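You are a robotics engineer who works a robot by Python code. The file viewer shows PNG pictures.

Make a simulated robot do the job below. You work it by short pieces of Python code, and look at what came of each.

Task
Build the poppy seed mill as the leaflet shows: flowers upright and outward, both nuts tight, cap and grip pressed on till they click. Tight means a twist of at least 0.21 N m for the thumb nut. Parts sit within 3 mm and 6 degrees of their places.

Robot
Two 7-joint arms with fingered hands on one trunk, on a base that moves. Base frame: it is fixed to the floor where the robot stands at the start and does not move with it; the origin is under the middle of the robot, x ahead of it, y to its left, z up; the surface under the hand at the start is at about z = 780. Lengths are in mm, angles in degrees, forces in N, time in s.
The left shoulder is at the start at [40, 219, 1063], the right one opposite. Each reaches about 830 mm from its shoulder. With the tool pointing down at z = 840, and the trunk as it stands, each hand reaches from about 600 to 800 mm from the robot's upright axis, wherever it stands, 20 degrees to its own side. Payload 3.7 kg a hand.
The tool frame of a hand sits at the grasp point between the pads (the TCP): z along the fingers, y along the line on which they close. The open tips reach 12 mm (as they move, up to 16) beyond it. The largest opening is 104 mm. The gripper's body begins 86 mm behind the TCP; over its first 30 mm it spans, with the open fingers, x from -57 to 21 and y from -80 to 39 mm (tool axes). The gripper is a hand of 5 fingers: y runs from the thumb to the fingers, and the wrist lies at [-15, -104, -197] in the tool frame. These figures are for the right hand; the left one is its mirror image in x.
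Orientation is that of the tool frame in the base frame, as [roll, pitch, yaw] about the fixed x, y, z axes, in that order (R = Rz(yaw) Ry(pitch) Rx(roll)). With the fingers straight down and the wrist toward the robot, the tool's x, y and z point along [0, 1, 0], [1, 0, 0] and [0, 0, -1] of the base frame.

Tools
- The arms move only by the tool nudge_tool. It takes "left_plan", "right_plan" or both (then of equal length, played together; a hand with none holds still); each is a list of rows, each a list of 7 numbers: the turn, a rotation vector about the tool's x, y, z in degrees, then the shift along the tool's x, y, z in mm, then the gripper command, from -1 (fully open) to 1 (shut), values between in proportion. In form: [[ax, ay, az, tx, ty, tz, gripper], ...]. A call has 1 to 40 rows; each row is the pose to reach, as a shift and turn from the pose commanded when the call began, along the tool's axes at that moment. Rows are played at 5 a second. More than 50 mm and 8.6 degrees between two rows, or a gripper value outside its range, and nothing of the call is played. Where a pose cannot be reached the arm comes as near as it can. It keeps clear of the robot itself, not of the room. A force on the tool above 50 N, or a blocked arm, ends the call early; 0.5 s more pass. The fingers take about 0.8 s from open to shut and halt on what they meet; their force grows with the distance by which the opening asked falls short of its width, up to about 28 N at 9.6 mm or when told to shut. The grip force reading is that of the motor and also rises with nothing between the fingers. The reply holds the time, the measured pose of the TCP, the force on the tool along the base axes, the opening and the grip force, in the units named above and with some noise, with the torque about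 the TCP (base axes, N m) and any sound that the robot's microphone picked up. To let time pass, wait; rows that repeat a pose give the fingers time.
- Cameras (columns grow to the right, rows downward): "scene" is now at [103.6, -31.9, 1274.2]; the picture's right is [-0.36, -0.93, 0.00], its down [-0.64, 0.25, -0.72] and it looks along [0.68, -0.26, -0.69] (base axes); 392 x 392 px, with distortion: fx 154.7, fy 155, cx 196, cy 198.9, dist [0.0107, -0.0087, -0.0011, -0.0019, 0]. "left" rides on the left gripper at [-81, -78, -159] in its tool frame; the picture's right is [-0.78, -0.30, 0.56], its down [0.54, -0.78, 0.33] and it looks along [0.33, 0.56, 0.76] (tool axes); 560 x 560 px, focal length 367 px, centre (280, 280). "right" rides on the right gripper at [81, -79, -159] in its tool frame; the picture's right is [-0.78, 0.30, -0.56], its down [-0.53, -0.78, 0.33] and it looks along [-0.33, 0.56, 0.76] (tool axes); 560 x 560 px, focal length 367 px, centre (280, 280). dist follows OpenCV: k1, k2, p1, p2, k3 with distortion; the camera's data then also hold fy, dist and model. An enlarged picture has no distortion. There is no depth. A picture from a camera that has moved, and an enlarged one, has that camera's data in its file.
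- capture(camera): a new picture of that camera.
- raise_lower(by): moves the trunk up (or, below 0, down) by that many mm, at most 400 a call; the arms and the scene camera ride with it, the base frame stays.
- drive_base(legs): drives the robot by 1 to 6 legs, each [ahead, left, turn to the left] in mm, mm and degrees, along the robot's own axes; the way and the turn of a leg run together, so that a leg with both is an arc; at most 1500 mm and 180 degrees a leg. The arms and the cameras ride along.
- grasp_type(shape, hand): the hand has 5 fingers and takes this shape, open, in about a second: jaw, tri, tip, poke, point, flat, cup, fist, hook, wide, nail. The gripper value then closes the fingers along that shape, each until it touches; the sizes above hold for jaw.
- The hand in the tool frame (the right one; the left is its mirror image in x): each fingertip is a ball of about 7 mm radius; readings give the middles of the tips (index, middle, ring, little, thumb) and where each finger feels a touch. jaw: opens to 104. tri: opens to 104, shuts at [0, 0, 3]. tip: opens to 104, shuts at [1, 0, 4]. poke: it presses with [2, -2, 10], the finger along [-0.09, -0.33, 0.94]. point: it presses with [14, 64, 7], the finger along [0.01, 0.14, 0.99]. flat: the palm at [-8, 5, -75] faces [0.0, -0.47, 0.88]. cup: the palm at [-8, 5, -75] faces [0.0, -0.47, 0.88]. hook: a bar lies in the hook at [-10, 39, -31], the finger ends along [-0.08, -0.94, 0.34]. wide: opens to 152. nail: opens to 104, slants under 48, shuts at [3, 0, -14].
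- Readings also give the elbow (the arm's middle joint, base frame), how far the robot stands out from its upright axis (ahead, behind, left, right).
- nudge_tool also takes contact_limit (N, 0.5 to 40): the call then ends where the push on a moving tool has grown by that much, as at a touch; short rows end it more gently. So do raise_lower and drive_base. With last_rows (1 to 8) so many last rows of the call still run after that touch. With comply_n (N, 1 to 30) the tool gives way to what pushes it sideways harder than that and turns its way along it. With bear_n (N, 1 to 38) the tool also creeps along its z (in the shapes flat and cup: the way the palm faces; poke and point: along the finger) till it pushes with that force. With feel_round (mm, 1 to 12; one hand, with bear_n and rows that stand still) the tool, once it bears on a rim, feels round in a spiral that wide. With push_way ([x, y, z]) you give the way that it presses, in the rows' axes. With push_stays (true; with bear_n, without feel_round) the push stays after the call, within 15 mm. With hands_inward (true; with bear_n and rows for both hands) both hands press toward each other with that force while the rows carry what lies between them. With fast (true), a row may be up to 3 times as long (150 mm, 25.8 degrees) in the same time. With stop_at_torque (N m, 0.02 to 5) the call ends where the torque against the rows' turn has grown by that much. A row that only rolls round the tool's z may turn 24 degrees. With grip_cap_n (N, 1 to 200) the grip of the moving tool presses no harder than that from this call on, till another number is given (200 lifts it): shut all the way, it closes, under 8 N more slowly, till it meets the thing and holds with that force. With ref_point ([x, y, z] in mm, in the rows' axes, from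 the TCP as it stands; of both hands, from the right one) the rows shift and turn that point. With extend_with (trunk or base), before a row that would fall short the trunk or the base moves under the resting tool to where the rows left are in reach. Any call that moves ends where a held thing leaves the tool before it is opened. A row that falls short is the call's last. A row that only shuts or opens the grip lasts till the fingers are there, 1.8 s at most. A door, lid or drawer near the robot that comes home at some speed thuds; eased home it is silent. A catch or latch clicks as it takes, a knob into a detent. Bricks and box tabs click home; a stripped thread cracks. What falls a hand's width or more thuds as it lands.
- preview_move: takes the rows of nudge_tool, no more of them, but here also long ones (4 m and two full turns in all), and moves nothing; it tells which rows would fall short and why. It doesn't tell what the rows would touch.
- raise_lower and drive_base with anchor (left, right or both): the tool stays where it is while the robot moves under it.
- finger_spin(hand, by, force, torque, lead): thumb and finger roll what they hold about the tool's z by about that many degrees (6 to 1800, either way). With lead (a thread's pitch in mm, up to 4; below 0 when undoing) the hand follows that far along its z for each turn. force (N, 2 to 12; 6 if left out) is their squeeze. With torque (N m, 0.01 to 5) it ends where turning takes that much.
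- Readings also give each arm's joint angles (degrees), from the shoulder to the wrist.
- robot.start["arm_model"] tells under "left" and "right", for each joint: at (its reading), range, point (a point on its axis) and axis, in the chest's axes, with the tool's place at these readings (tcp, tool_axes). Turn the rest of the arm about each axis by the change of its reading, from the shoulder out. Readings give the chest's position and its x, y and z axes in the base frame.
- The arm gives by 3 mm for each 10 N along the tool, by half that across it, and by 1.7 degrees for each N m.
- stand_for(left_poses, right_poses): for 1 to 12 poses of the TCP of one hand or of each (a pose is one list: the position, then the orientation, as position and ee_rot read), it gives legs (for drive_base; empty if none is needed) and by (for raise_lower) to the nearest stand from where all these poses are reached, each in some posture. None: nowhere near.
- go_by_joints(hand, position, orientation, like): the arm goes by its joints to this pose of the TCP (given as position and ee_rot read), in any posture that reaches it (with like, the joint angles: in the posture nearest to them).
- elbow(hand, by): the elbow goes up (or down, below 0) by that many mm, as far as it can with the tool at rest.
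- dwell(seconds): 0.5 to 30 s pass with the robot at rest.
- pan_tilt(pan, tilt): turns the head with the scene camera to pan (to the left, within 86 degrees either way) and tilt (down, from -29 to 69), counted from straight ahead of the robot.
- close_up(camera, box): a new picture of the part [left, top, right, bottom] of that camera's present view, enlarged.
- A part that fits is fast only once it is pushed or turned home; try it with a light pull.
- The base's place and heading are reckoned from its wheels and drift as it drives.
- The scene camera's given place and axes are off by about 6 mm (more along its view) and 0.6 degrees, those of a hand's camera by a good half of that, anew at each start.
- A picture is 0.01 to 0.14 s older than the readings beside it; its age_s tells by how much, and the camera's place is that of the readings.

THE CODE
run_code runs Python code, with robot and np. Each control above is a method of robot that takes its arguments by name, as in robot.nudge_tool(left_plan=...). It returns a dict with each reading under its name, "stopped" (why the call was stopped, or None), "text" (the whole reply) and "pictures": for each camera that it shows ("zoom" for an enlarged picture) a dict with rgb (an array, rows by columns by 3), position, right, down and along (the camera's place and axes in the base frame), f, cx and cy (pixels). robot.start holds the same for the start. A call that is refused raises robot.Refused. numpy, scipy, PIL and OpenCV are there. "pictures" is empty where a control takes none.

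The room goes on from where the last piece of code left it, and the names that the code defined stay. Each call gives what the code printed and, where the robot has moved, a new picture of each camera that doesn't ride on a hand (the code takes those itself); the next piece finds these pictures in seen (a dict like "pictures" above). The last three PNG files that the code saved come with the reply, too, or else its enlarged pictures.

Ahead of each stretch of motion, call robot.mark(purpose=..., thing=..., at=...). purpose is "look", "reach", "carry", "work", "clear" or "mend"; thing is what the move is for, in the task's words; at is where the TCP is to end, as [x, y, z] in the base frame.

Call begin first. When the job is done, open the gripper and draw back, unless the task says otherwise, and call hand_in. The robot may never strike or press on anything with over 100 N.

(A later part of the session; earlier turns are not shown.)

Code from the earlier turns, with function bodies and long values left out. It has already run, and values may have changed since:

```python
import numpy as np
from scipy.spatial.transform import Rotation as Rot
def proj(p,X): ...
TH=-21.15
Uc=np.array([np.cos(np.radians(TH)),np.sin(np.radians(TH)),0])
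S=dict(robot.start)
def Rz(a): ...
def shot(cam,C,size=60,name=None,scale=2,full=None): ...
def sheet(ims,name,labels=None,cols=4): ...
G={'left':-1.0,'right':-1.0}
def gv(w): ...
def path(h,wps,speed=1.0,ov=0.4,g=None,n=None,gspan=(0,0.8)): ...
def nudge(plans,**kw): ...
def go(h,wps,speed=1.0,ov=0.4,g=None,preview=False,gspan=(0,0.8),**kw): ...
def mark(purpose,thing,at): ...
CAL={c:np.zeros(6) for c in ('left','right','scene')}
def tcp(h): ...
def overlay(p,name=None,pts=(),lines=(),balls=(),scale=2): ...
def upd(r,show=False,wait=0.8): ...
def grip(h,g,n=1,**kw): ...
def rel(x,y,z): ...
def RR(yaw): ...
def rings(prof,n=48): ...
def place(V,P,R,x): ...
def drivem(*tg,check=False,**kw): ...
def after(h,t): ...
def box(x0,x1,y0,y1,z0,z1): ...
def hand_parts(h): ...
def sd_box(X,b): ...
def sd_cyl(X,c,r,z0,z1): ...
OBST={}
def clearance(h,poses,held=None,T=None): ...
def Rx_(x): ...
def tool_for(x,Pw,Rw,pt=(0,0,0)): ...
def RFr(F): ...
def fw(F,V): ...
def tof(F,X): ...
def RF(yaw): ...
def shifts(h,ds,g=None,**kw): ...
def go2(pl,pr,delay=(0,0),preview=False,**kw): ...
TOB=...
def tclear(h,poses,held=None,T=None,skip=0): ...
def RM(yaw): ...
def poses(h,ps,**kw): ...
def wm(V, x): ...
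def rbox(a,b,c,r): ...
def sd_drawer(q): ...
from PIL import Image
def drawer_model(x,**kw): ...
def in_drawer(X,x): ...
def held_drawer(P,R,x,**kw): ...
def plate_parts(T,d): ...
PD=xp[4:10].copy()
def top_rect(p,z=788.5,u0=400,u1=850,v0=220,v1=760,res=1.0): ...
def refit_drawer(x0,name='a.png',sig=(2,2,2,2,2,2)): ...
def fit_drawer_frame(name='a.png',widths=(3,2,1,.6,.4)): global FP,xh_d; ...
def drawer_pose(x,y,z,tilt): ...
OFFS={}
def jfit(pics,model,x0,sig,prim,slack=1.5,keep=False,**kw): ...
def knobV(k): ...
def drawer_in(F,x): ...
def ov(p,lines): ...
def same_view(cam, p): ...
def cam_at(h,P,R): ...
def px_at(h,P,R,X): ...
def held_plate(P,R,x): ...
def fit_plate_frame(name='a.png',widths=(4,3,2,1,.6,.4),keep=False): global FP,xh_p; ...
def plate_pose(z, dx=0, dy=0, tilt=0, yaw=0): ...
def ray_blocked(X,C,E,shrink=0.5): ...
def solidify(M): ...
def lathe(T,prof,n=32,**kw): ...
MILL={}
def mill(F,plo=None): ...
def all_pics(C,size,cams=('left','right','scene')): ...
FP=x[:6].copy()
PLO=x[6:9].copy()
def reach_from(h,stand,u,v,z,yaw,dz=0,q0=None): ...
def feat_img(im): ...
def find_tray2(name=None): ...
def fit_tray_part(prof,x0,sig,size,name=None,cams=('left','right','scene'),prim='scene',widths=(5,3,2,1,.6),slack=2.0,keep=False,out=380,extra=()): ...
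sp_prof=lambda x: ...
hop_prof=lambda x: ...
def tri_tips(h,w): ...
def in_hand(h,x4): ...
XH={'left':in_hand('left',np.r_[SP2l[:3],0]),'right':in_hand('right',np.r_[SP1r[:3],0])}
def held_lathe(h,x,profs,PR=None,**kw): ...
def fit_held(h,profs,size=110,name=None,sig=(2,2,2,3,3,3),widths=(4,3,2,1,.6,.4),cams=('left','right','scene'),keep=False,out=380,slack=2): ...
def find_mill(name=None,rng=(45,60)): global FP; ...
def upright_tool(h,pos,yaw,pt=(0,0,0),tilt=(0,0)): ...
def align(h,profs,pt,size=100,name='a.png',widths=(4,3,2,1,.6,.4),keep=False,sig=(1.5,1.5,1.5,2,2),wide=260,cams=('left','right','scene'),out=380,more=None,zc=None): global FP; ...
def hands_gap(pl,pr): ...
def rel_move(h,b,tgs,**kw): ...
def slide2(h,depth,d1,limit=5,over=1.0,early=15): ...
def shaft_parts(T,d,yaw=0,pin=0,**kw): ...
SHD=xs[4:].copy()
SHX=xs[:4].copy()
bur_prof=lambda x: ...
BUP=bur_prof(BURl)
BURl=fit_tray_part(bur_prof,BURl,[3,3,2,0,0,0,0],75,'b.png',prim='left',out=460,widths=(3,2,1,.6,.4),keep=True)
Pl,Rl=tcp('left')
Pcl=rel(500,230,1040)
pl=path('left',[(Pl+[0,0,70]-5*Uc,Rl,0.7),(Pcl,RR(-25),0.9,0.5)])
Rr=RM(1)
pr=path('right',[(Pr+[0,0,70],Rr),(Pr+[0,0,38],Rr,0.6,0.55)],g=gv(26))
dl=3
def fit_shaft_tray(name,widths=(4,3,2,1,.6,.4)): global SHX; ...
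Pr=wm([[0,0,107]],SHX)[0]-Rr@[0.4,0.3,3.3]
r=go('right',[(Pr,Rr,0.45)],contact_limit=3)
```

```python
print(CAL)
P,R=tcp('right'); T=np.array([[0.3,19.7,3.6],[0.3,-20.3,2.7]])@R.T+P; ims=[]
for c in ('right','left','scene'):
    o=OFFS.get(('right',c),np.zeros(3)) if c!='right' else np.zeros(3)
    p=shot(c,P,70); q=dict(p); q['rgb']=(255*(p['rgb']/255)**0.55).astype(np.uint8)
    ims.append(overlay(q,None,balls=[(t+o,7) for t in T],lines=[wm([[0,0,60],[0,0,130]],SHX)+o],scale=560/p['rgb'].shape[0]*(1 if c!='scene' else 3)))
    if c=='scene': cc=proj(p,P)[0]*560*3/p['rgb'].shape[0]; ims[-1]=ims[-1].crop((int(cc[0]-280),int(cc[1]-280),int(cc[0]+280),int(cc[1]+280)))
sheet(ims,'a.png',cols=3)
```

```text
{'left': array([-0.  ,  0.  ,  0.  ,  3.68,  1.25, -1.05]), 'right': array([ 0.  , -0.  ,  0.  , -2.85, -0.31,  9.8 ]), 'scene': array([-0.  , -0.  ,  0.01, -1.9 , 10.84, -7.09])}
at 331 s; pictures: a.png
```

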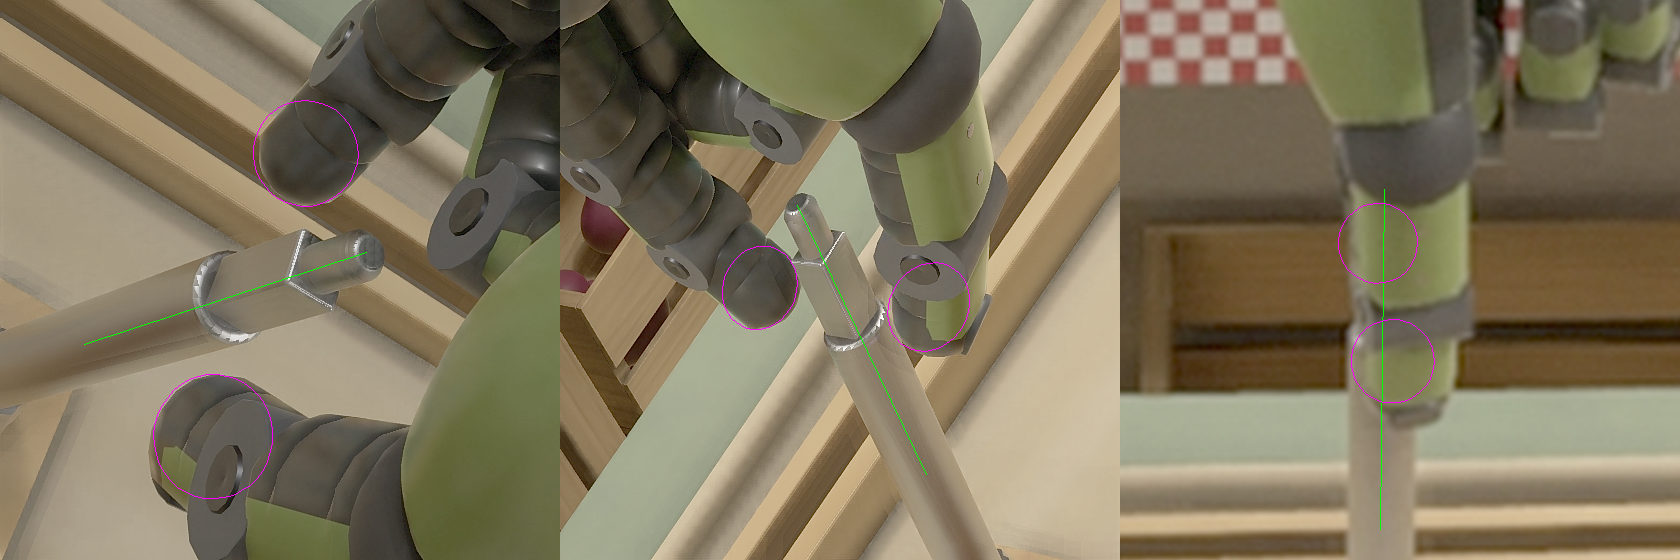

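```python
r=nudge({'right':[[0,0,0,2.3,-2.0,-3.5,gv(20)]]})
fit_shaft_tray('a.png',widths=(4,3,2,1,.6,.4))
r=grip('right',1,grip_cap_n=14)
fit_shaft_tray('a.png',widths=(3,2,1,.6,.4))
P,R=tcp('right'); ims=[]
for c in ('right','left','scene'):
    p=shot(c,P,70); im=Image.fromarray((255*(p['rgb']/255)**0.55).astype(np.uint8))
    if c=='scene': cc=proj(p,P)[0]; im=im.crop((int(cc[0]-65),int(cc[1]-65),int(cc[0]+65),int(cc[1]+65)))
    ims.append(im.resize((560,560),Image.LANCZOS))
sheet(ims,'a.png',cols=3)
```

```text
right t=331.7 uvz=[702.05 546.73 909.81] yaw=5.3 zaxis=[ -0.    0.1 -57.3] F=[-0.11 -0.26 -0.3 ] M=[0.009, 0.004, 0.03] w=22.8 gf=10.4 stop=None
  | left_touch: [[-6.1, 19.9, 3.7], [6.8, 20.3, 4.0], -, -, [0.8, -22.7, 3.2]]
  | right joints allow a turn about the tool's z of: [40.0, -50.0]
fit n=454 med=0.53 x [741.22 485.4  795.84   3.43] off [array([ 1.04, -0.43, -0.5 ]), array([-0.78,  1.85,  0.08])] 
   sd [0.09 0.09 0.18 1.09]
square in tool [-0.84  1.13  6.97] [[1.2, 11.1, 2.4], [-8.9, -3.7, -48.9], [-25.0, -6.4, -56.7], [-36.2, -8.1, -62.4], [0.7, -11.2, 1.0]]
right t=332.4 uvz=[702.13 546.52 910.33] yaw=5.3 zaxis=[  0.    0.1 -57.3] F=[ 0.13 -0.06  0.4 ] M=[-0.019, -0.007, 0.0] w=13.9 gf=13.9 stop=None
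  | left_mean force: [0.11, -0.14, -1.79]
  | left_touch: [[-7.4, 19.5, 3.2], [7.3, 21.3, 3.6], -, -, [-0.2, -22.8, 3.4]]
  | right_mean force: [0.13, 0.01, 0.23]
  | right_touch: [[2.5, 4.0, 1.5], -, -, -, [1.2, -4.1, 0.6]]
  | right joints allow a turn about the tool's z of: [40.0, -50.0]
  tips [[2.0, 7.5, 2.6], [-7.8, -2.8, -56.0], [-24.4, -6.7, -62.5], [-35.8, -7.2, -69.9], [1.2, -8.9, 1.0]]
fit n=425 med=0.53 x [741.4  485.32 796.19   4.95] off [array([0.13, 0.01, 0.12]), array([-0.91,  1.62, -0.47])] 
   sd [0.09 0.09 0.19 1.21]
square in tool [-0.71  1.24  7.14] [[2.0, 7.5, 2.6], [-7.8, -2.8, -56.0], [-24.4, -6.7, -62.5], [-35.8, -7.2, -69.9], [1.2, -8.9, 1.0]]
at 332 s; pictures: scene, a.png
```

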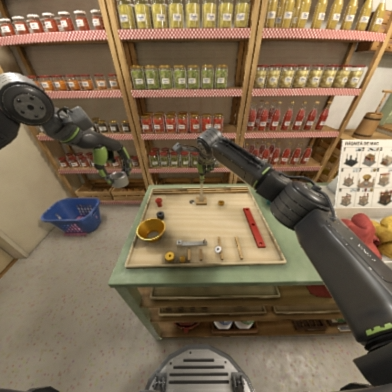

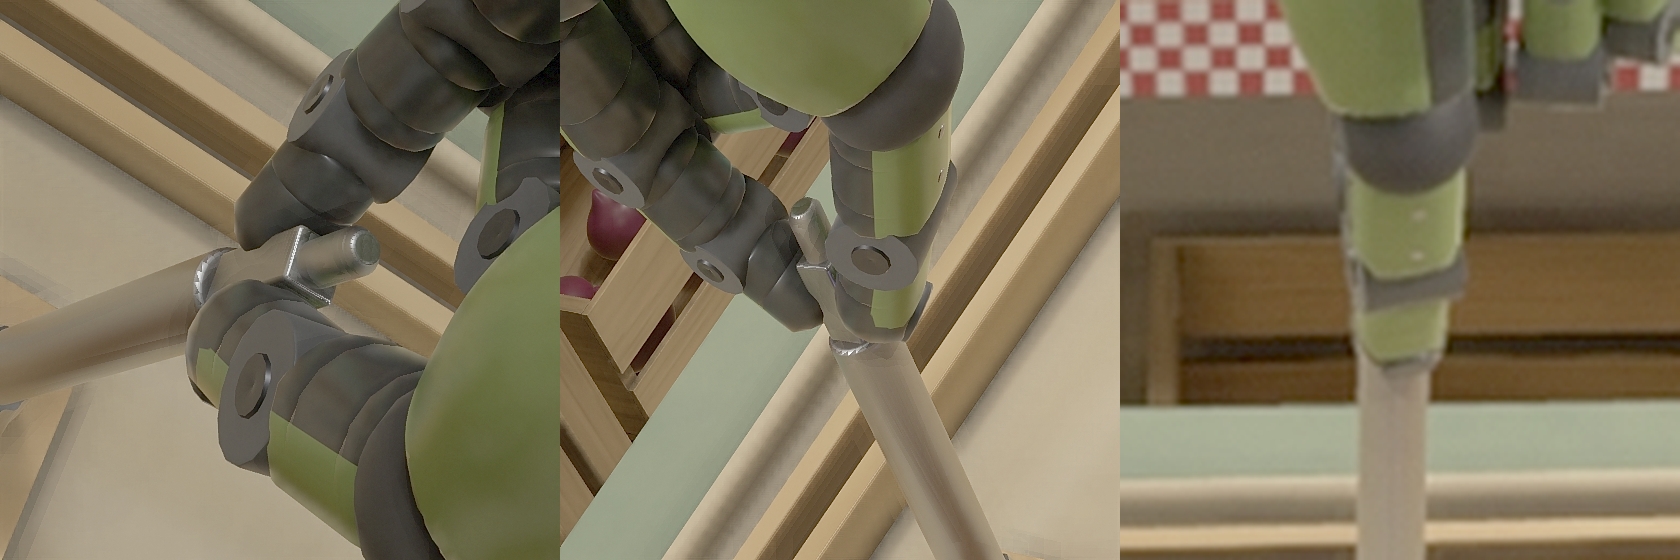

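```python
BIAS={'right':np.array([-2.3,1.6,1.0]),'left':np.array([0,0,1.0])}
P,R=tcp('right'); XH['right']=in_hand('right',np.r_[SHX[:3],1.0]); Pcr=rel(475,-235,1085)
mark('carry','shaft',Pcr)
r=go('right',[(P+[0,0,22],R,0.3),(P+[0,0,120]-20*Uc,R,0.7,0.3),(Pcr,RR(20),0.7,0.6)])
TOB['shaft']=lambda q: sd_box(q,box(716,767,462,513,783,795.5))
def fit_held_any(h,fn,zc,size,name,x0e=(),sige=(),sig=(2,2,2,3,3,3),widths=(4,3,2,1,.6,.4),cams=('left','right','scene'),keep=False,out=460,pts=(),slack=2.5):
    """fn(T,e) gives the part's pieces; zc: its middle; e: extra unknowns"""
    P,R=tcp(h); HP=hand_parts('left')+hand_parts('right'); x0=XH[h].copy(); R0=Rx_(x0); zc=np.array(zc,float)
    def full(y):
        Rn=R0@Rot.from_rotvec(np.radians(y[3:6])).as_matrix(); return np.r_[x0[:3]+R0@zc+y[:3]-Rn@zc,np.degrees(Rot.from_matrix(Rn).as_rotvec())]
    pics=all_pics(place(zc[None],P,R,x0)[0],size,cams)
    for pt,sz,cs in pts: pics+=all_pics(place(np.array([pt],float),P,R,x0)[0],sz,cs)
    y=jfit(pics,lambda y:solidify(fn(lambda V:place(V,P,R,full(y)),y[6:])+HP),np.r_[np.zeros(6),x0e],np.r_[sig,sige],h,slack=slack,keep=keep,name=name,widths=widths,size=out)
    XH[h]=full(y); A=Rz(-TH)@R@Rx_(XH[h]); print(h,'in hand',np.round(XH[h][:3],2),'axis in tool (deg)',np.round(57.3*Rx_(XH[h])[:2,2],2),'in room',np.round(57.3*A[:2,2],2),'yaw',round(np.degrees(np.arctan2(A[1,0],A[0,0])),1)); return y[6:]
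PIN=fit_held_any('right',lambda T,e:shaft_parts(T,SHD,pin=tuple(e),grp='s'),(0,0,55),170,'a.png',x0e=(4.5,9),sige=(.7,3),pts=[((0,0,0),70,('left',))])
```

```text
right t=337.4 uvz=[ 503.31  318.84 1085.44] yaw=23.1 zaxis=[ -0.2   0.  -57.3] F=[-0.24 -0.2  -0.9 ] M=[0.004, -0.009, 0.02] w=8.0 gf=14.4 stop=None
  | left_touch: [[-6.8, 20.2, 4.1], [7.2, 21.4, 4.4], -, -, [1.2, -24.2, 2.9]]
  | right_touch: [[4.2, 4.4, 2.5], -, -, -, [4.4, -4.0, 2.4]]
  | right joints allow a turn about the tool's z of: [140.0, -100.0]
fit n=246 med=0.49 x [ 3.12 -1.92  2.47  1.09  2.4   0.33  6.25  5.61] off [array([ 0.75, -1.93, -2.2 ])] 
   sd [0.24 0.23 0.62 0.12 0.1  1.89 0.12 0.24]
right in hand [  3.34  -3.01 116.55] axis in tool (deg) [-1.02  2.42] in room [2.87 0.01] yaw 23.7
at 337 s; pictures: scene, a.png
```

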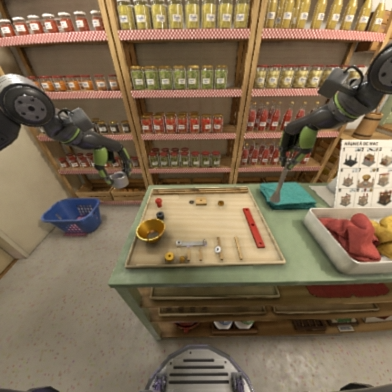

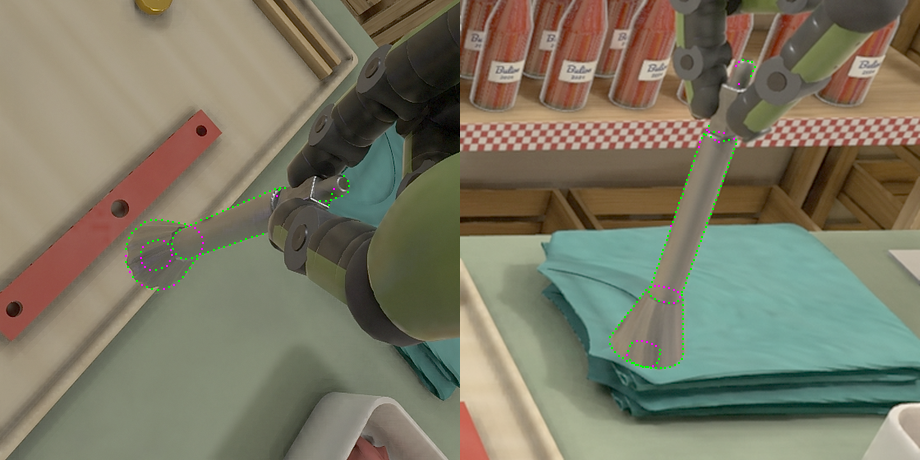

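```python
print(S['right_fingertips'])
P,R=tcp('right'); ims=[]
def crop_at(c,C,size,out=520,gam=0.55):
    p=shot(c,C,size)
    if p is None: return None
    im=Image.fromarray((255*(p['rgb']/255)**gam).astype(np.uint8)); cc=proj(p,C)[0]; hw=size/2*p['f']/((C-p['position'])@p['along'])
    return im.crop((int(cc[0]-hw),int(cc[1]-hw),int(cc[0]+hw),int(cc[1]+hw))).resize((out,out),Image.LANCZOS)
ims=[crop_at('right',P,50),crop_at('scene',P,70),crop_at('scene',P-[0,0,112],70),crop_at('left',wm([[0,0,0]],SHX)[0],80)]
sheet([i for i in ims if i],'a.png',cols=2)
```

```text
[[4.4, 8.4, 3.3], [-8.8, -1.5, -57.8], [-24.5, -3.7, -64.8], [-36.9, -6.1, -71.4], [3.9, -8.4, 1.9]]
at 337 s; pictures: a.png
```

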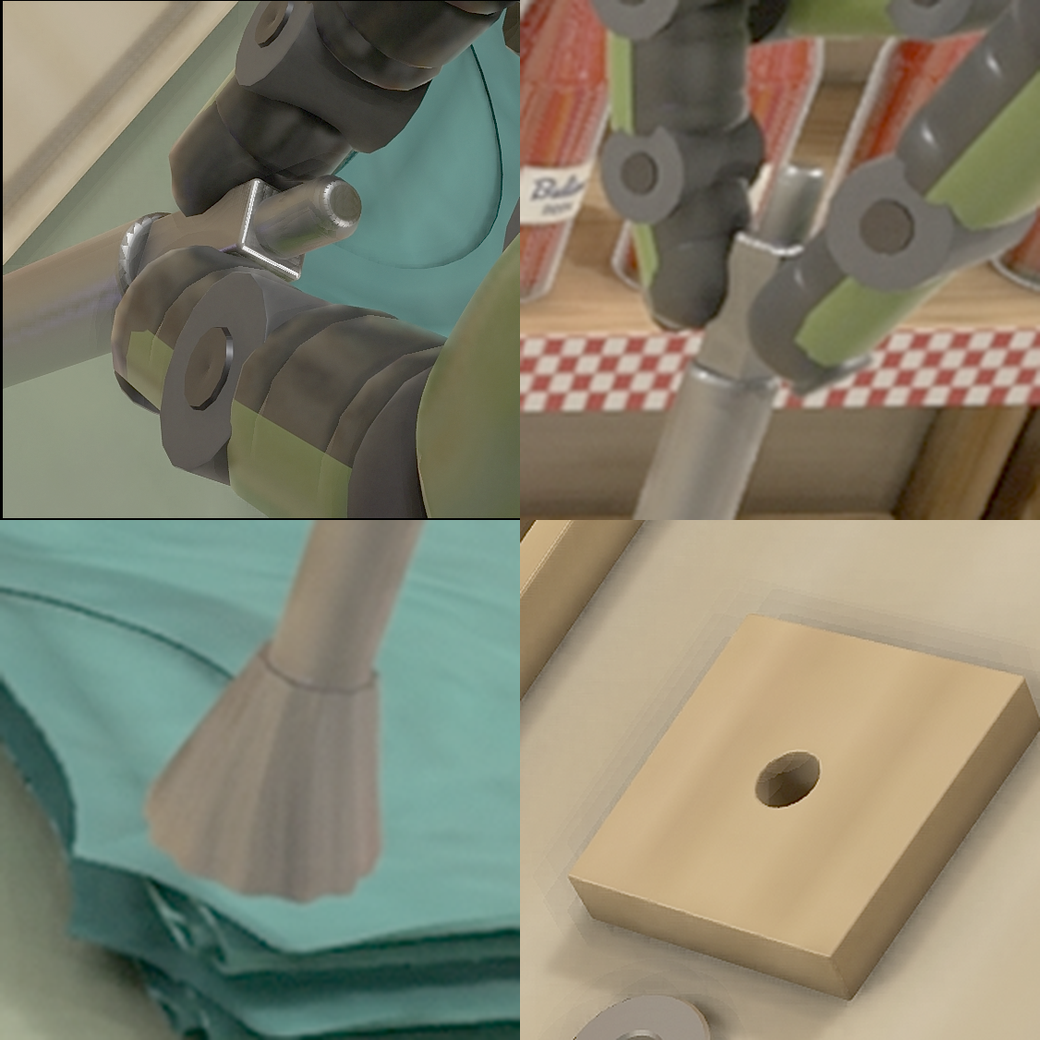

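```python
tg=(35,-620,0)
mark('carry','burr',after('left',tg))
r=drivem(tg)
find_mill()
fit_held('left',BUP,size=80,name='a.png',out=460)
_=fit_held_any('right',lambda T,e:shaft_parts(T,SHD,grp='s'),(0,0,55),170,'b.png')
```

```text
legs [[-8.2, -1134.8, 1.1]] umax 54
-> [  60.24 -630.43    2.11] t 343.7 stopped None
  | left_touch: [[-7.2, 20.5, 4.1], [7.5, 21.1, 4.4], -, -, [0.2, -24.3, 3.0]]
  | right_touch: [[0.4, 3.6, 3.3], -, -, -, [0.6, -4.1, 2.3]]
coarse [ 0.78 -3.   -4.    0.  ]
coarse [ 0.88  1.   -1.    0.  ]
fit n=1051 med=0.36 x [ 728.43 -598.39  794.31    4.07    0.07    0.14] off [array([ 1.09, -1.4 , -0.72]), array([ 2.31,  1.32, -0.54])] 
   sd [0.26 0.05 0.2  0.02 0.02 0.02]
base on map [  61.87 -630.03    2.58]
fit n=255 med=0.44 x [ 0.24 -0.31  0.17 -0.19 -0.38] off [array([ 3.63,  4.78, -1.2 ])] 
   sd [0.04 0.04 0.08 0.07 0.06]
left in hand [ 1.2  -0.23 29.58] axis in tool (deg) [ 0.07 -0.59] in room [-0.69  0.58]
fit n=217 med=0.36 x [-3.67  0.38  0.16 -1.23 -0.28 -1.29] off [array([-0.45, -1.56,  0.79])] 
   sd [0.25 0.23 0.6  0.1  0.1  1.72]
right in hand [ -1.51  -2.36 116.73] axis in tool (deg) [0.21 2.14] in room [2.24 1.  ] yaw 25.3
at 344 s; pictures: scene, a.png, b.png
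```

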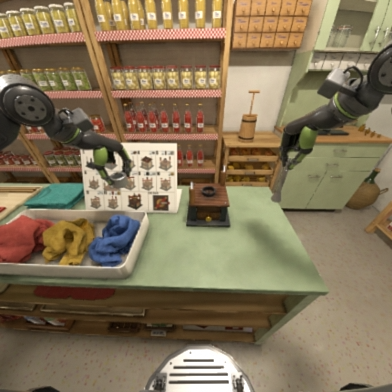

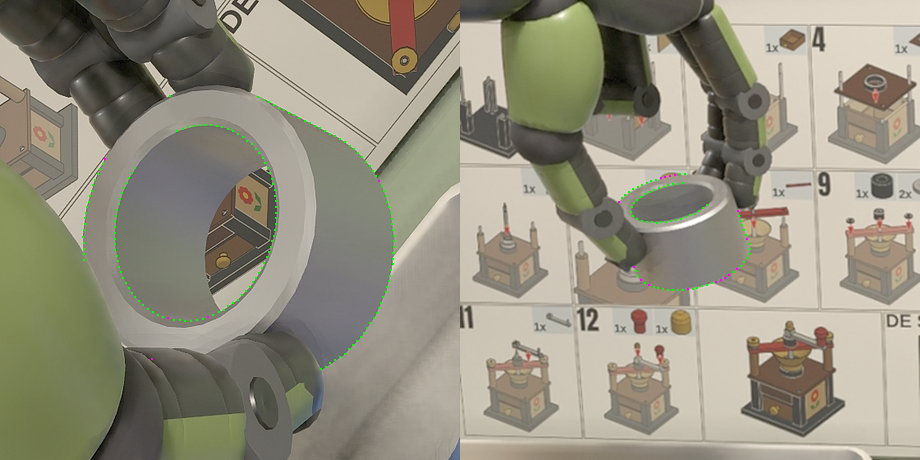

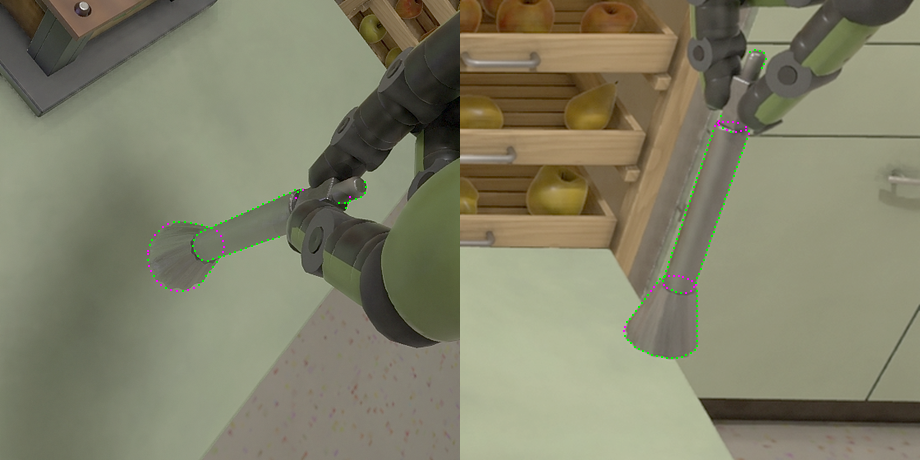

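```python
CEN=np.r_[PLO[:2],0]; PD[4]=16.8
Ph,Rh=upright_tool('left',CEN+[0,0,116],-30)
Prs=fw(FP,[-110,-190,275]); Rrs=RF(42); print(px_at('right',Prs,Rrs,fw(FP,[[0,0,110],[0,0,140]])))
pl=path('left',[(Ph+[0,0,100],Rh,0.9),(Ph,Rh,0.7,0.3)]); pr=path('right',[(Prs,Rrs,0.6)])
go2(pl+[upright_tool('left',CEN+[0,0,93],-30)+(1,)],pr,preview=True); print('gap',hands_gap(pl,pr))
clearance('left',pl+[upright_tool('left',CEN+[0,0,93.3],-30)],held=place(rings([(23,0),(23,31)],16),np.zeros(3),np.eye(3),XH['left']))
mark('carry','burr',Ph)
r=go2(pl,pr)
ring_in=lambda F:[lathe(lambda V:fw(F,V+PLO),[(PD[3],PD[4]-0.5)],grp='ring',w=0.5)]
b=align('left',BUP,[0,0,120],size=90,more=ring_in,out=420)
```

```text
[[206. 183. 402.]
 [218. 167. 379.]]
18 every row is in reach
gap 95.4
clearance {('part', 'rodFL'): (28.3, 9), ('hand', 'rodFL'): (29.0, 18), ('part', 'ring'): (-5.8, 18), ('hand', 'rodBR'): (35.4, 18), ('hand', 'spacers'): (23.0, 18), ('hand', 'ring'): (0.7, 18), ('part', 'plate'): (-0.1, 18), ('hand', 'plate'): (17.3, 18), ('part', 'strip'): (34.1, 18), ('part', 'rear'): (34.7, 18), ('part', 'leftp'): (35.2, 18), ('part', 'rightp'): (33.8, 18), ('hand', 'strip'): (38.9, 18), ('hand', 'rear'): (38.1, 18)}
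left t=348.2 uvz=[ 729.32 -599.81  940.02] yaw=-25.8 zaxis=[ -0.6   0.7 -57.3] F=[-0.04  0.09 -1.9 ] M=[-0.032, -0.001, -0.02] w=35.9 gf=16.2 stop=None
right t=348.2 uvz=[ 631.43 -796.83 1071.23] yaw=46.2 zaxis=[ -0.1  -0.  -57.3] F=[ 0.37  0.14 -1.4 ] M=[-0.015, -0.017, -0.01] w=8.0 gf=14.2 stop=None
  | left_touch: [[-7.1, 20.4, 3.9], [6.1, 20.1, 4.1], -, -, [0.3, -23.8, 2.8]]
  | right_touch: [[1.7, 3.3, 2.9], -, -, -, [-0.7, -3.8, 2.3]]
  | left joints allow a turn about the tool's z of: [50.0, -80.0]
  | right joints allow a turn about the tool's z of: [160.0, -70.0]
fit n=2345 med=0.42 x [ 728.57 -599.36  792.23    4.17    0.08   -0.03   -0.12   -0.3    -0.1    -0.44    0.51] off [array([1.3 , 3.78, 1.3 ]), array([-0.37,  0.96,  2.62])] 
   sd [0.03 0.02 0.05 0.02 0.02 0.02 0.02 0.02 0.05 0.03 0.03]
left foot [  0.4    0.96 118.34] lean deg [0.55 0.2 ]
at 348 s; pictures: scene, a.png
```

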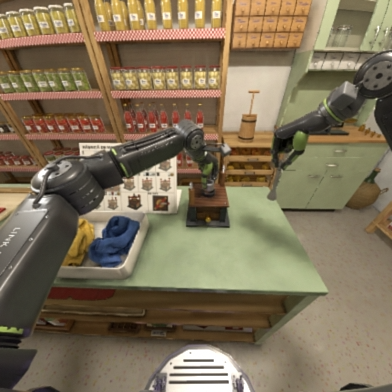

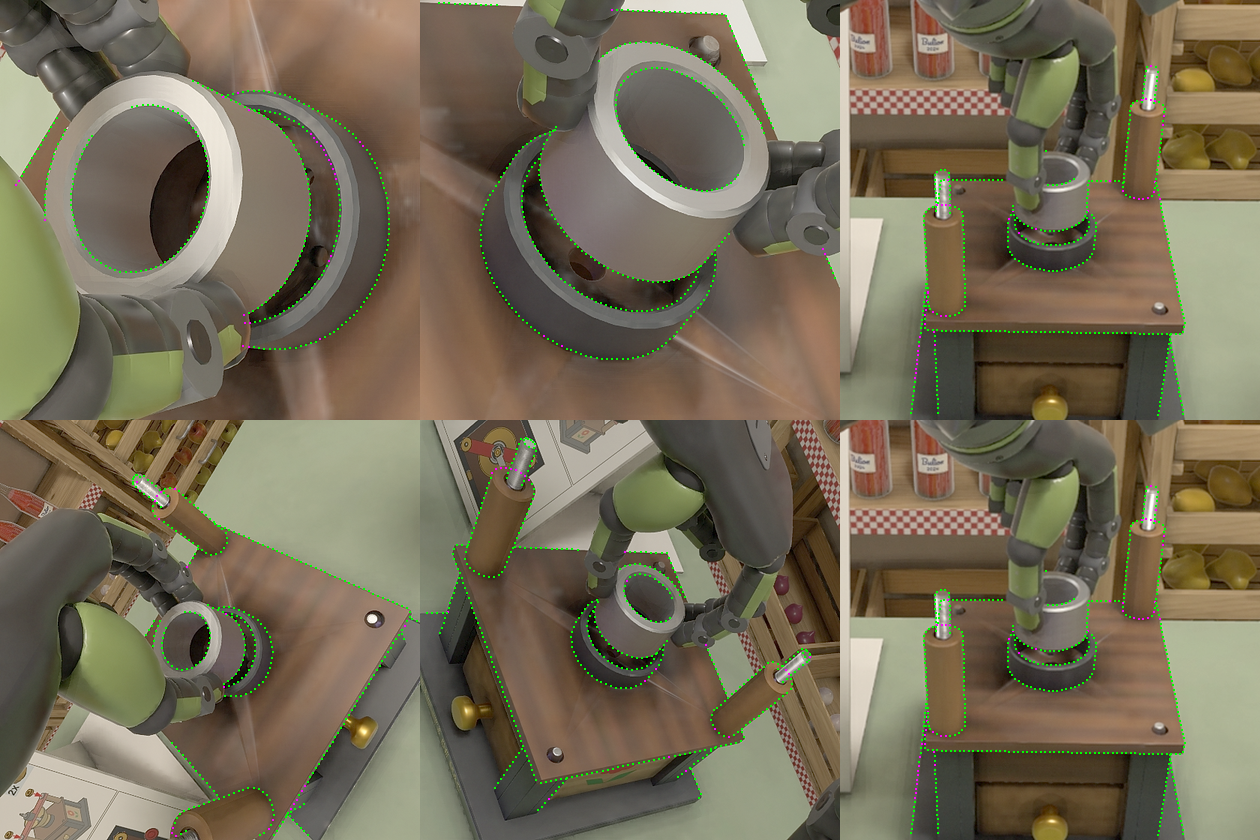

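```python
zs=[116,114,112.3,111,109.7,108.4,107,104,100.5,97,94.8,93.3,92.3]
ps=[upright_tool('left',CEN+[0,0.5 if i==0 else 0,z],-30) for i,z in enumerate(zs)]
mark('carry','burr',ps[-1][0])
r=poses('left',ps,contact_limit=3.5)
b=align('left',BUP,[0,0,112],size=90,out=420,keep=True,widths=(3,2,1,.6,.4))
```

```text
left t=350.4 uvz=[ 726.8  -601.93  930.97] yaw=-25.9 zaxis=[ -0.3   0.7 -57.3] F=[ 0.45 -0.04 -1.3 ] M=[0.028, 0.011, -0.03] w=36.0 gf=15.7 stop=stopped in row 9 (left hand): the force on the tool changed by as much as was asked; the commanded pose now lies on the row's line, as far along as the tool got
  | left_touch: [[-7.3, 19.8, 4.4], [7.1, 20.5, 3.6], -, -, [-0.3, -23.4, 3.1]]
  | right_touch: [[2.3, 4.5, 2.3], -, -, -, [0.7, -4.3, 1.9]]
  | left joints allow a turn about the tool's z of: [50.0, -80.0]
  | stopped in row 9 (left hand): the force on the tool changed by as much as was asked; the commanded pose now lies on the row's line, as far along as the tool got
fit n=2046 med=0.45 x [ 728.43 -599.65  793.58    4.11    0.04    0.02   -0.32    0.32    0.07   -0.81    0.95] off [array([1.57, 4.11, 0.04]), array([-0.07,  1.28,  1.15])] 
   sd [0.03 0.03 0.05 0.02 0.02 0.02 0.02 0.02 0.05 0.04 0.03]
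left foot [ -2.17  -1.43 107.87] lean deg [1.12 0.97]
at 350 s; pictures: scene, a.png
```

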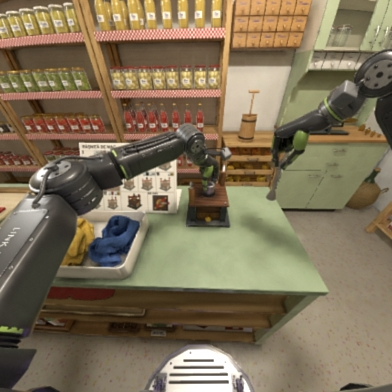

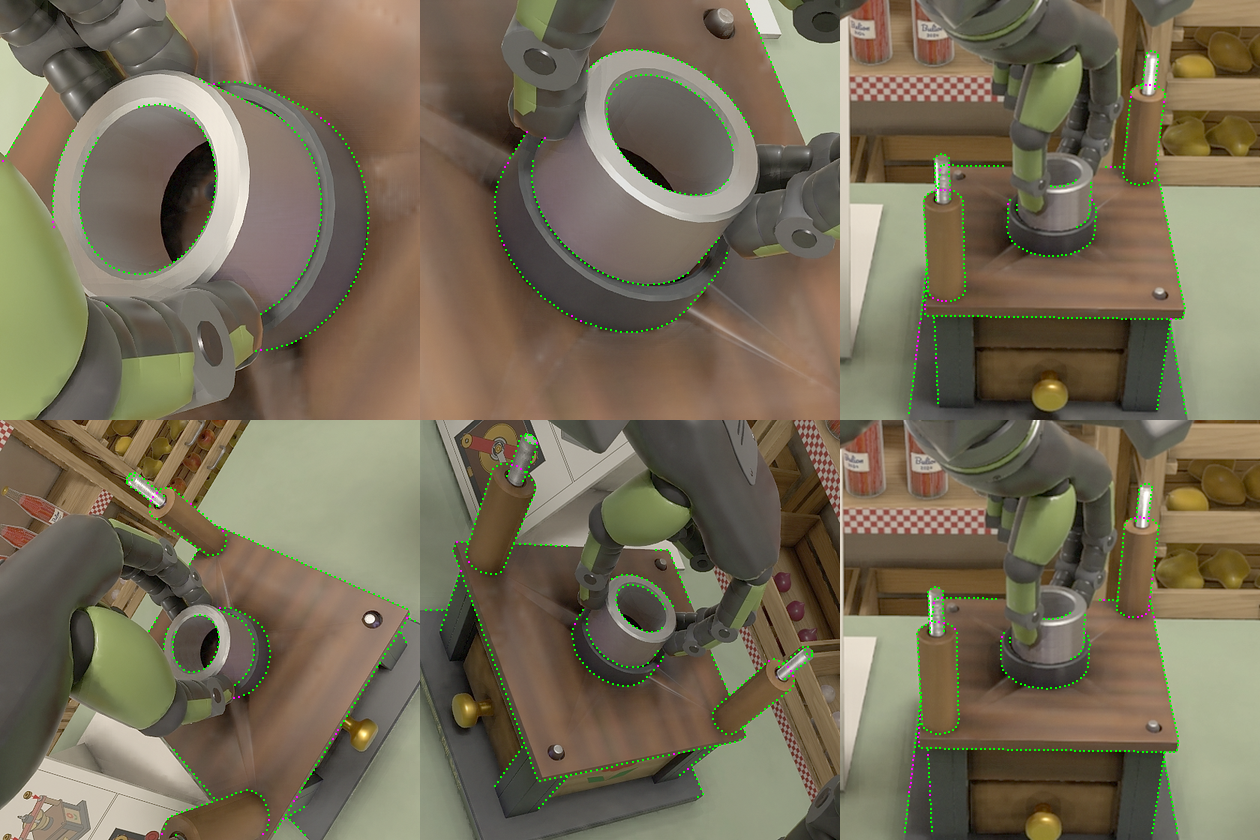

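```python
zs=[108.2,107.8,106.8,105.3,103,100,97,94.8,93.3,92.3]
ps=[upright_tool('left',CEN+([-.9,-.3,z] if i==0 else [0,0,z]),-30) for i,z in enumerate(zs)]
r=poses('left',ps,contact_limit=4.5)
b=align('left',BUP,[0,0,112],size=90,out=420,keep=True,widths=(3,2,1,.6,.4))
```

```text
left t=352.3 uvz=[ 727.86 -600.35  927.91] yaw=-25.9 zaxis=[  0.7   1.4 -57.3] F=[-0.04  0.09 -2.7 ] M=[0.007, -0.019, -0.01] w=35.6 gf=15.8 stop=stopped in row 7 (left hand): the force on the tool changed by as much as was asked; the commanded pose now lies on the row's line, as far along as the tool got
  | left_touch: [[-6.2, 20.8, 3.6], [8.8, 19.8, 3.7], -, -, [0.2, -24.2, 3.7]]
  | right_touch: [[2.5, 4.8, 3.1], -, -, -, [1.0, -4.2, 2.5]]
  | left joints allow a turn about the tool's z of: [50.0, -80.0]
  | stopped in row 7 (left hand): the force on the tool changed by as much as was asked; the commanded pose now lies on the row's line, as far along as the tool got
fit n=1904 med=0.35 x [ 727.92 -598.16  793.83    4.1     0.03    0.17    0.15   -0.68   -0.69    0.52   -0.19] off [array([1.46, 1.79, 0.72]), array([ 0.23, -0.15,  0.68])] 
   sd [0.03 0.02 0.05 0.02 0.02 0.02 0.04 0.04 0.07 0.05 0.05]
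left foot [ -0.55  -0.52 105.25] lean deg [-0.28 -0.18]
at 352 s; pictures: scene, a.png
```

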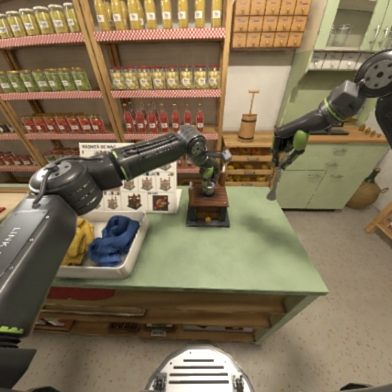

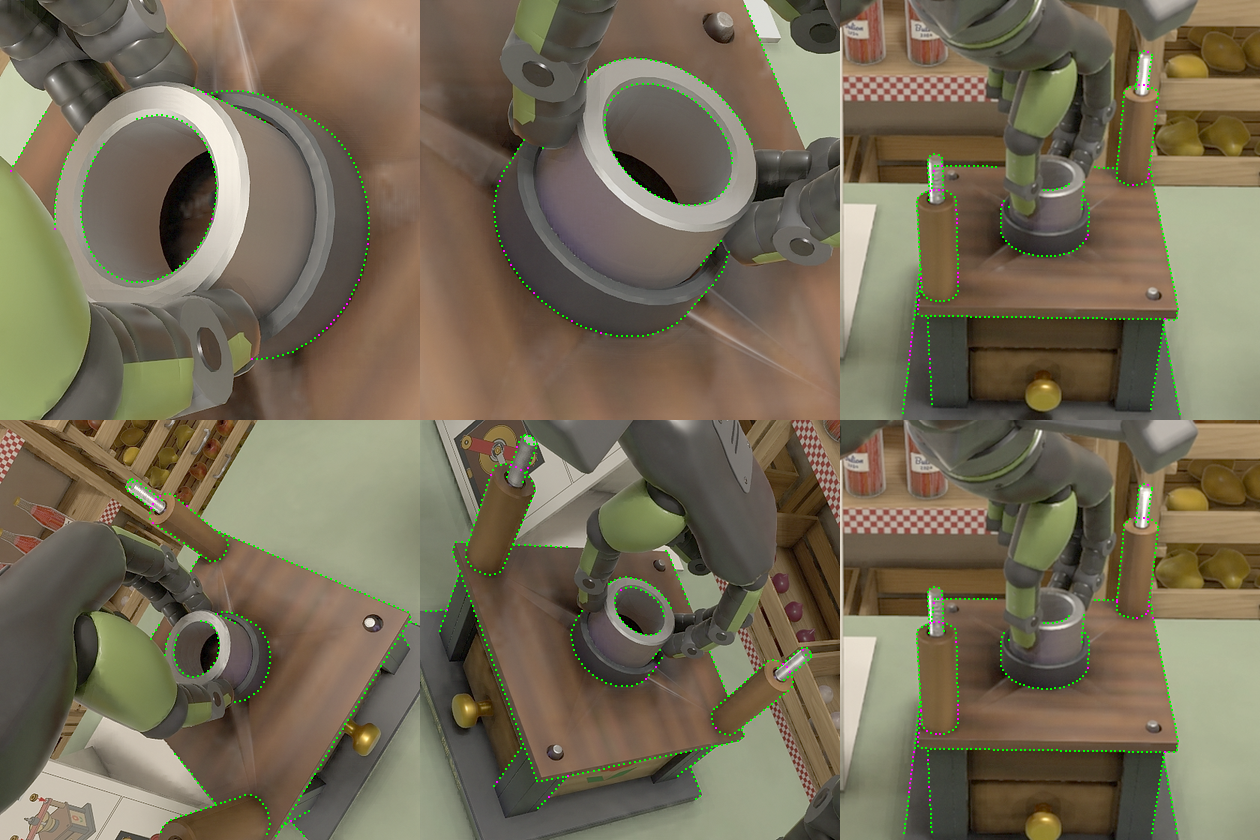

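```python
r=shifts('left',[[0.2,-0.1,-z] for z in (1.5,3.5,6,8.5,10.5,12,13)],contact_limit=6)
b=align('left',BUP,[0,0,110],size=90,out=420,keep=True,widths=(3,2,1,.6,.4))
```

```text
left t=353.9 uvz=[ 727.05 -602.38  917.34] yaw=-25.8 zaxis=[  0.8   1.5 -57.3] F=[ 2.32 -0.17  2.2 ] M=[-0.044, -0.081, -0.02] w=35.6 gf=16.4 stop=None
  | left_touch: [[-6.3, 20.3, 3.7], [7.9, 20.9, 5.9], -, -, [0.6, -23.4, 2.7]]
  | right_touch: [[1.3, 4.0, 2.5], -, -, -, [2.3, -3.7, 1.7]]
  | left joints allow a turn about the tool's z of: [50.0, -80.0]
fit n=1800 med=0.34 x [ 727.21 -599.75  794.16    4.11   -0.02    0.14    0.46    0.07   -0.01   -0.19   -0.  ] off [array([1.96, 3.31, 0.28]), array([0.72, 1.33, 0.46])] 
   sd [0.03 0.02 0.05 0.02 0.02 0.02 0.05 0.05 0.08 0.06 0.05]
left foot [-0.3  -0.64 94.38] lean deg [-0.36 -0.09]
at 354 s; pictures: scene, a.png
```

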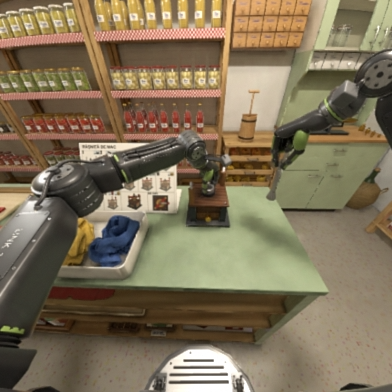

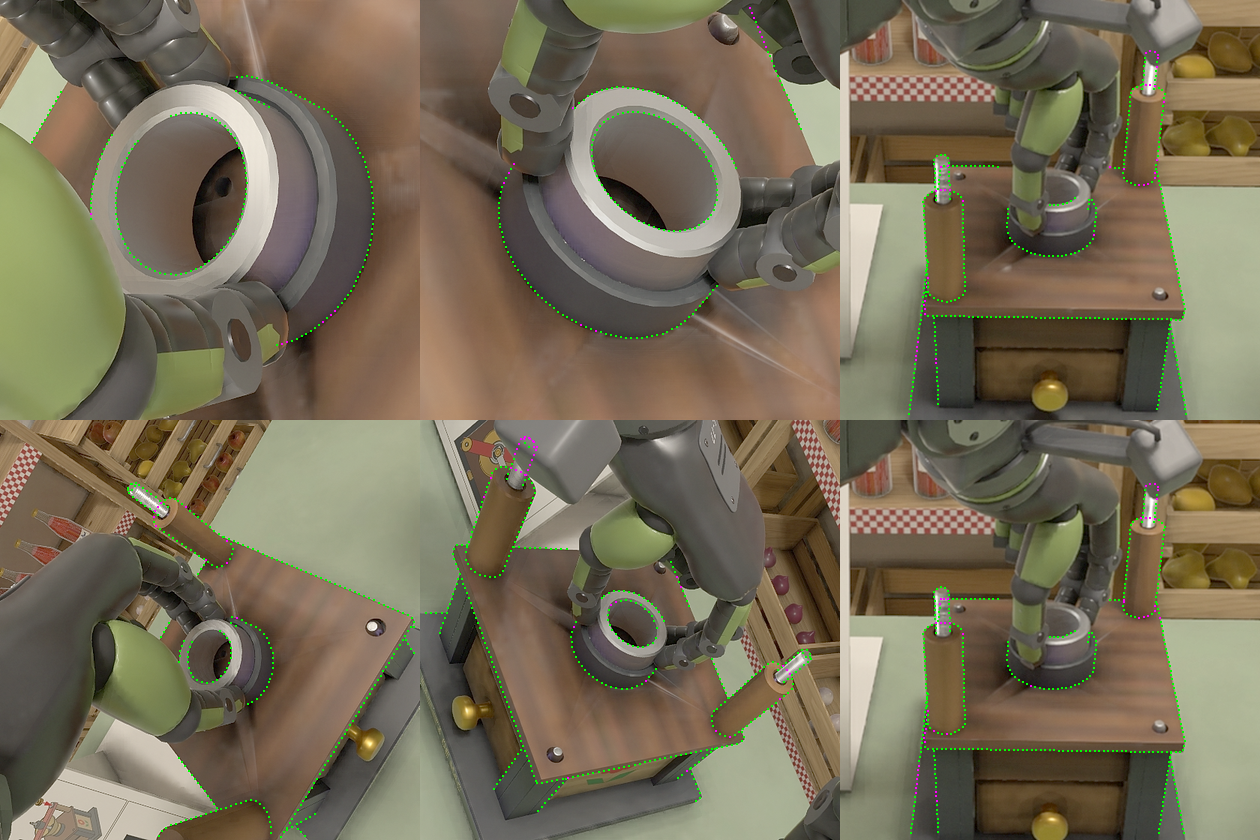

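```python
mark('clear','burr',tcp('left')[0])
r=nudge({'left':[[0,0,0,0,0,-1.0,gv(62)]]})
ZB=93.3+BURl[4]
MILL['burr']=lambda F:[lathe(lambda V:fw(F,V+PLO),pr,grp='burr') for pr in BUP]
OBST['burr']=lambda X: sd_cyl(X,CEN[:2],23.1,93,ZB)
P,R=tcp('left'); Pls=fw(FP,[-165,175,240]); Rls=RF(-33); print(px_at('left',Pls,Rls,fw(FP,[[0,0,125],[0,0,230]])))
def shaft_tool(pos,yaw=0.0,tilt=(0,0)):
    return tool_for(XH['right'],fw(FP,pos),RFr(FP)@Rot.from_rotvec(np.radians([tilt[0],tilt[1],0])).as_matrix()@Rz(yaw))
_=fit_held_any('right',lambda T,e:shaft_parts(T,SHD,grp='s'),(0,0,55),170,'b.png',pts=[((0,0,112),50,('right',))],out=380)
Ph,Rh=shaft_tool(CEN+[0,0,141])
pl=path('left',[(P+[0,0,105],R,0.9),(Pls,Rls,0.9,0.3)],g=gv(60)); pr=path('right',[(Ph+[0,0,25]+RFr(FP)@[-45,-20,0],Rh,0.7),(Ph+[0,0,15],Rh,0.6,0.6),(Ph,Rh,0.5,0.5)])
dl=6; print('gap',hands_gap(pl,[tcp('right')+(0,)]*dl+pr),len(pl),len(pr)); go2(pl,pr,delay=(0,dl),preview=True)
SHV=rings([(4,-8),(14.8,0),(7.4,28),(6,50),(6,70),(6,100)],12)
clearance('left',pl); clearance('right',pr,held=place(SHV,np.zeros(3),np.eye(3),XH['right']))
```

```text
left t=355.7 uvz=[ 729.13 -601.6   916.3 ] yaw=-25.8 zaxis=[  0.8   1.4 -57.3] F=[-0.69 -0.16  0.2 ] M=[0.001, -0.032, -0.01] w=62.5 gf=0.0 stop=None
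  | right_touch: [[2.4, 3.9, 3.1], -, -, -, [1.9, -4.1, 2.2]]
  | left joints allow a turn about the tool's z of: [50.0, -80.0]
[[314. 149. 392.]
 [254.  74. 311.]]
fit n=305 med=0.46 x [ 1.12 -0.73  0.21  0.32  0.37  0.24] off [array([-0.44, -1.8 ,  0.19])] 
   sd [0.13 0.12 0.32 0.06 0.05 1.02]
right in hand [ -0.08  -3.44 116.92] axis in tool (deg) [-0.12  2.51] in room [1.97 1.76] yaw 45.6
gap 83.9 14 15
21 every row is in reach
clearance {('hand', 'rodFL'): (21.6, 1), ('hand', 'rodBR'): (20.6, 1), ('hand', 'posts'): (38.0, 1), ('hand', 'strip'): (36.0, 1), ('hand', 'rear'): (33.6, 1), ('hand', 'rightp'): (39.7, 1), ('hand', 'plate'): (20.3, 1), ('hand', 'ring'): (6.6, 1), ('hand', 'spacers'): (15.8, 1), ('hand', 'burr'): (5.8, 1)}
clearance {('part', 'burr'): (7.9, 15), ('part', 'ring'): (23.0, 15), ('part', 'plate'): (39.6, 15)}
at 356 s; pictures: scene, b.png
```

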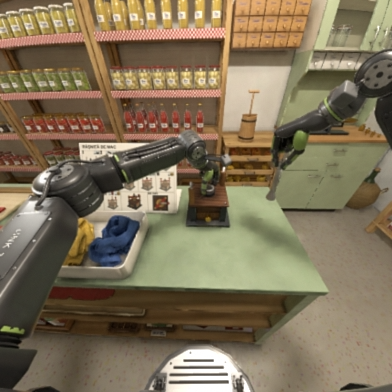

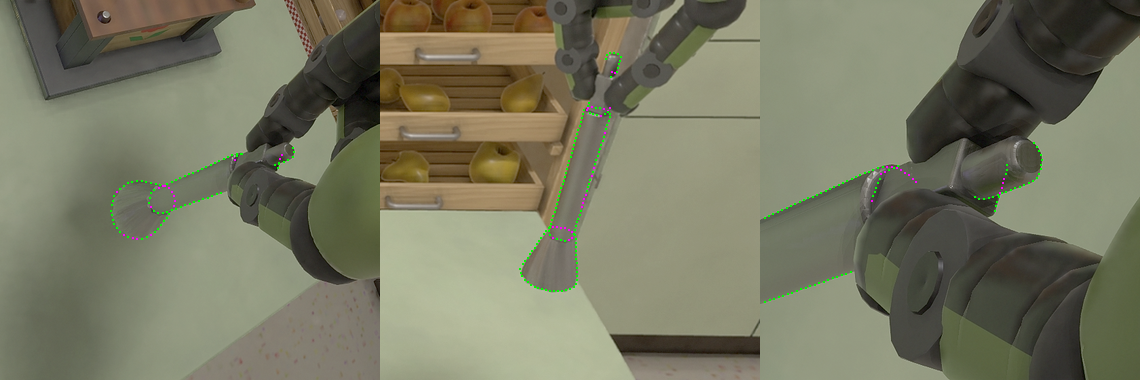

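```python
def align_any(h,fn,zc,views,name='a.png',widths=(4,3,2,1,.6,.4),keep=False,sig=(1.5,1.5,1.5,2,2,2),out=380,more=None,x0e=(),sige=(),cols=3):
    """views: (point in frame axes, size, cams)"""
    global FP,EE
    P,R=tcp(h); HP=hand_parts('left')+hand_parts('right'); x0=XH[h].copy(); R0=Rx_(x0); zc=np.array(zc,float)
    def full(y):
        Rn=R0@Rot.from_rotvec(np.radians(y[3:6])).as_matrix(); return np.r_[x0[:3]+R0@zc+y[:3]-Rn@zc,np.degrees(Rot.from_matrix(Rn).as_rotvec())]
    pics=[p for pt,sz,cs in views for p in all_pics(fw(FP,pt),sz,cs or ('left','right','scene'))]
    x=jfit(pics,lambda x:solidify(mill(x[:6])+fn(lambda V:place(V,P,R,full(x[6:12])))+(more(x[:6],x[12:]) if more else [])+HP),np.r_[FP[:4],0,0,np.zeros(6),x0e],np.r_[3,3,2,.5,.15,.15,sig,sige],h,slack=3,keep=keep,name=name,widths=widths,size=out,cols=cols)
    FP=x[:6].copy(); XH[h]=full(x[6:12]); EE=x[12:].copy(); b=tof(FP,place(np.zeros((1,3)),P,R,XH[h]))[0]; A=RFr(FP).T@R@Rx_(XH[h])
    print(h,'origin',np.round(b,2),'lean deg',np.round(57.3*A[:2,2],2),'yaw',round(np.degrees(np.arctan2(A[1,0],A[0,0])),2),'extra',np.round(EE,2)); return b
mark('carry','shaft',Ph)
r=go2(pl,pr,delay=(0,dl))
shaft_fn=lambda T:shaft_parts(T,SHD,w=1.5)
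b=align_any('right',shaft_fn,(0,0,55),[((0,0,135),100,None),((0,0,165),270,None)])
```

```text
left t=360.9 uvz=[ 551.42 -435.81 1036.48] yaw=-28.9 zaxis=[  0.3   0.1 -57.3] F=[0.12 0.8  0.5 ] M=[-0.028, -0.011, 0.04] w=61.3 gf=0.0 stop=None
right t=360.9 uvz=[ 727.2  -599.16 1051.39] yaw=5.0 zaxis=[  2.8  -0.  -57.2] F=[ 0.35 -0.62 -2.  ] M=[0.015, 0.017, -0.01] w=8.6 gf=13.9 stop=None
  | right_touch: [[1.6, 2.6, 3.1], -, -, -, [1.0, -3.6, 2.6]]
  | left joints allow a turn about the tool's z of: [120.0, -170.0]
  | right joints allow a turn about the tool's z of: [60.0, -80.0]
fit n=2545 med=0.50 x [ 729.71 -598.08  794.61    4.09   -0.      0.06   -0.39   -0.14   -0.26   -0.5    -1.31    1.2 ] off [array([-1.92, -1.68,  0.22]), array([-0.79, -0.42, -0.84])] 
   sd [0.03 0.03 0.07 0.01 0.01 0.01 0.04 0.04 0.09 0.03 0.04 0.54]
right origin [  0.65  -2.29 140.1 ] lean deg [-1.62  0.61] yaw 1.6 extra []
at 361 s; pictures: scene, a.png
```

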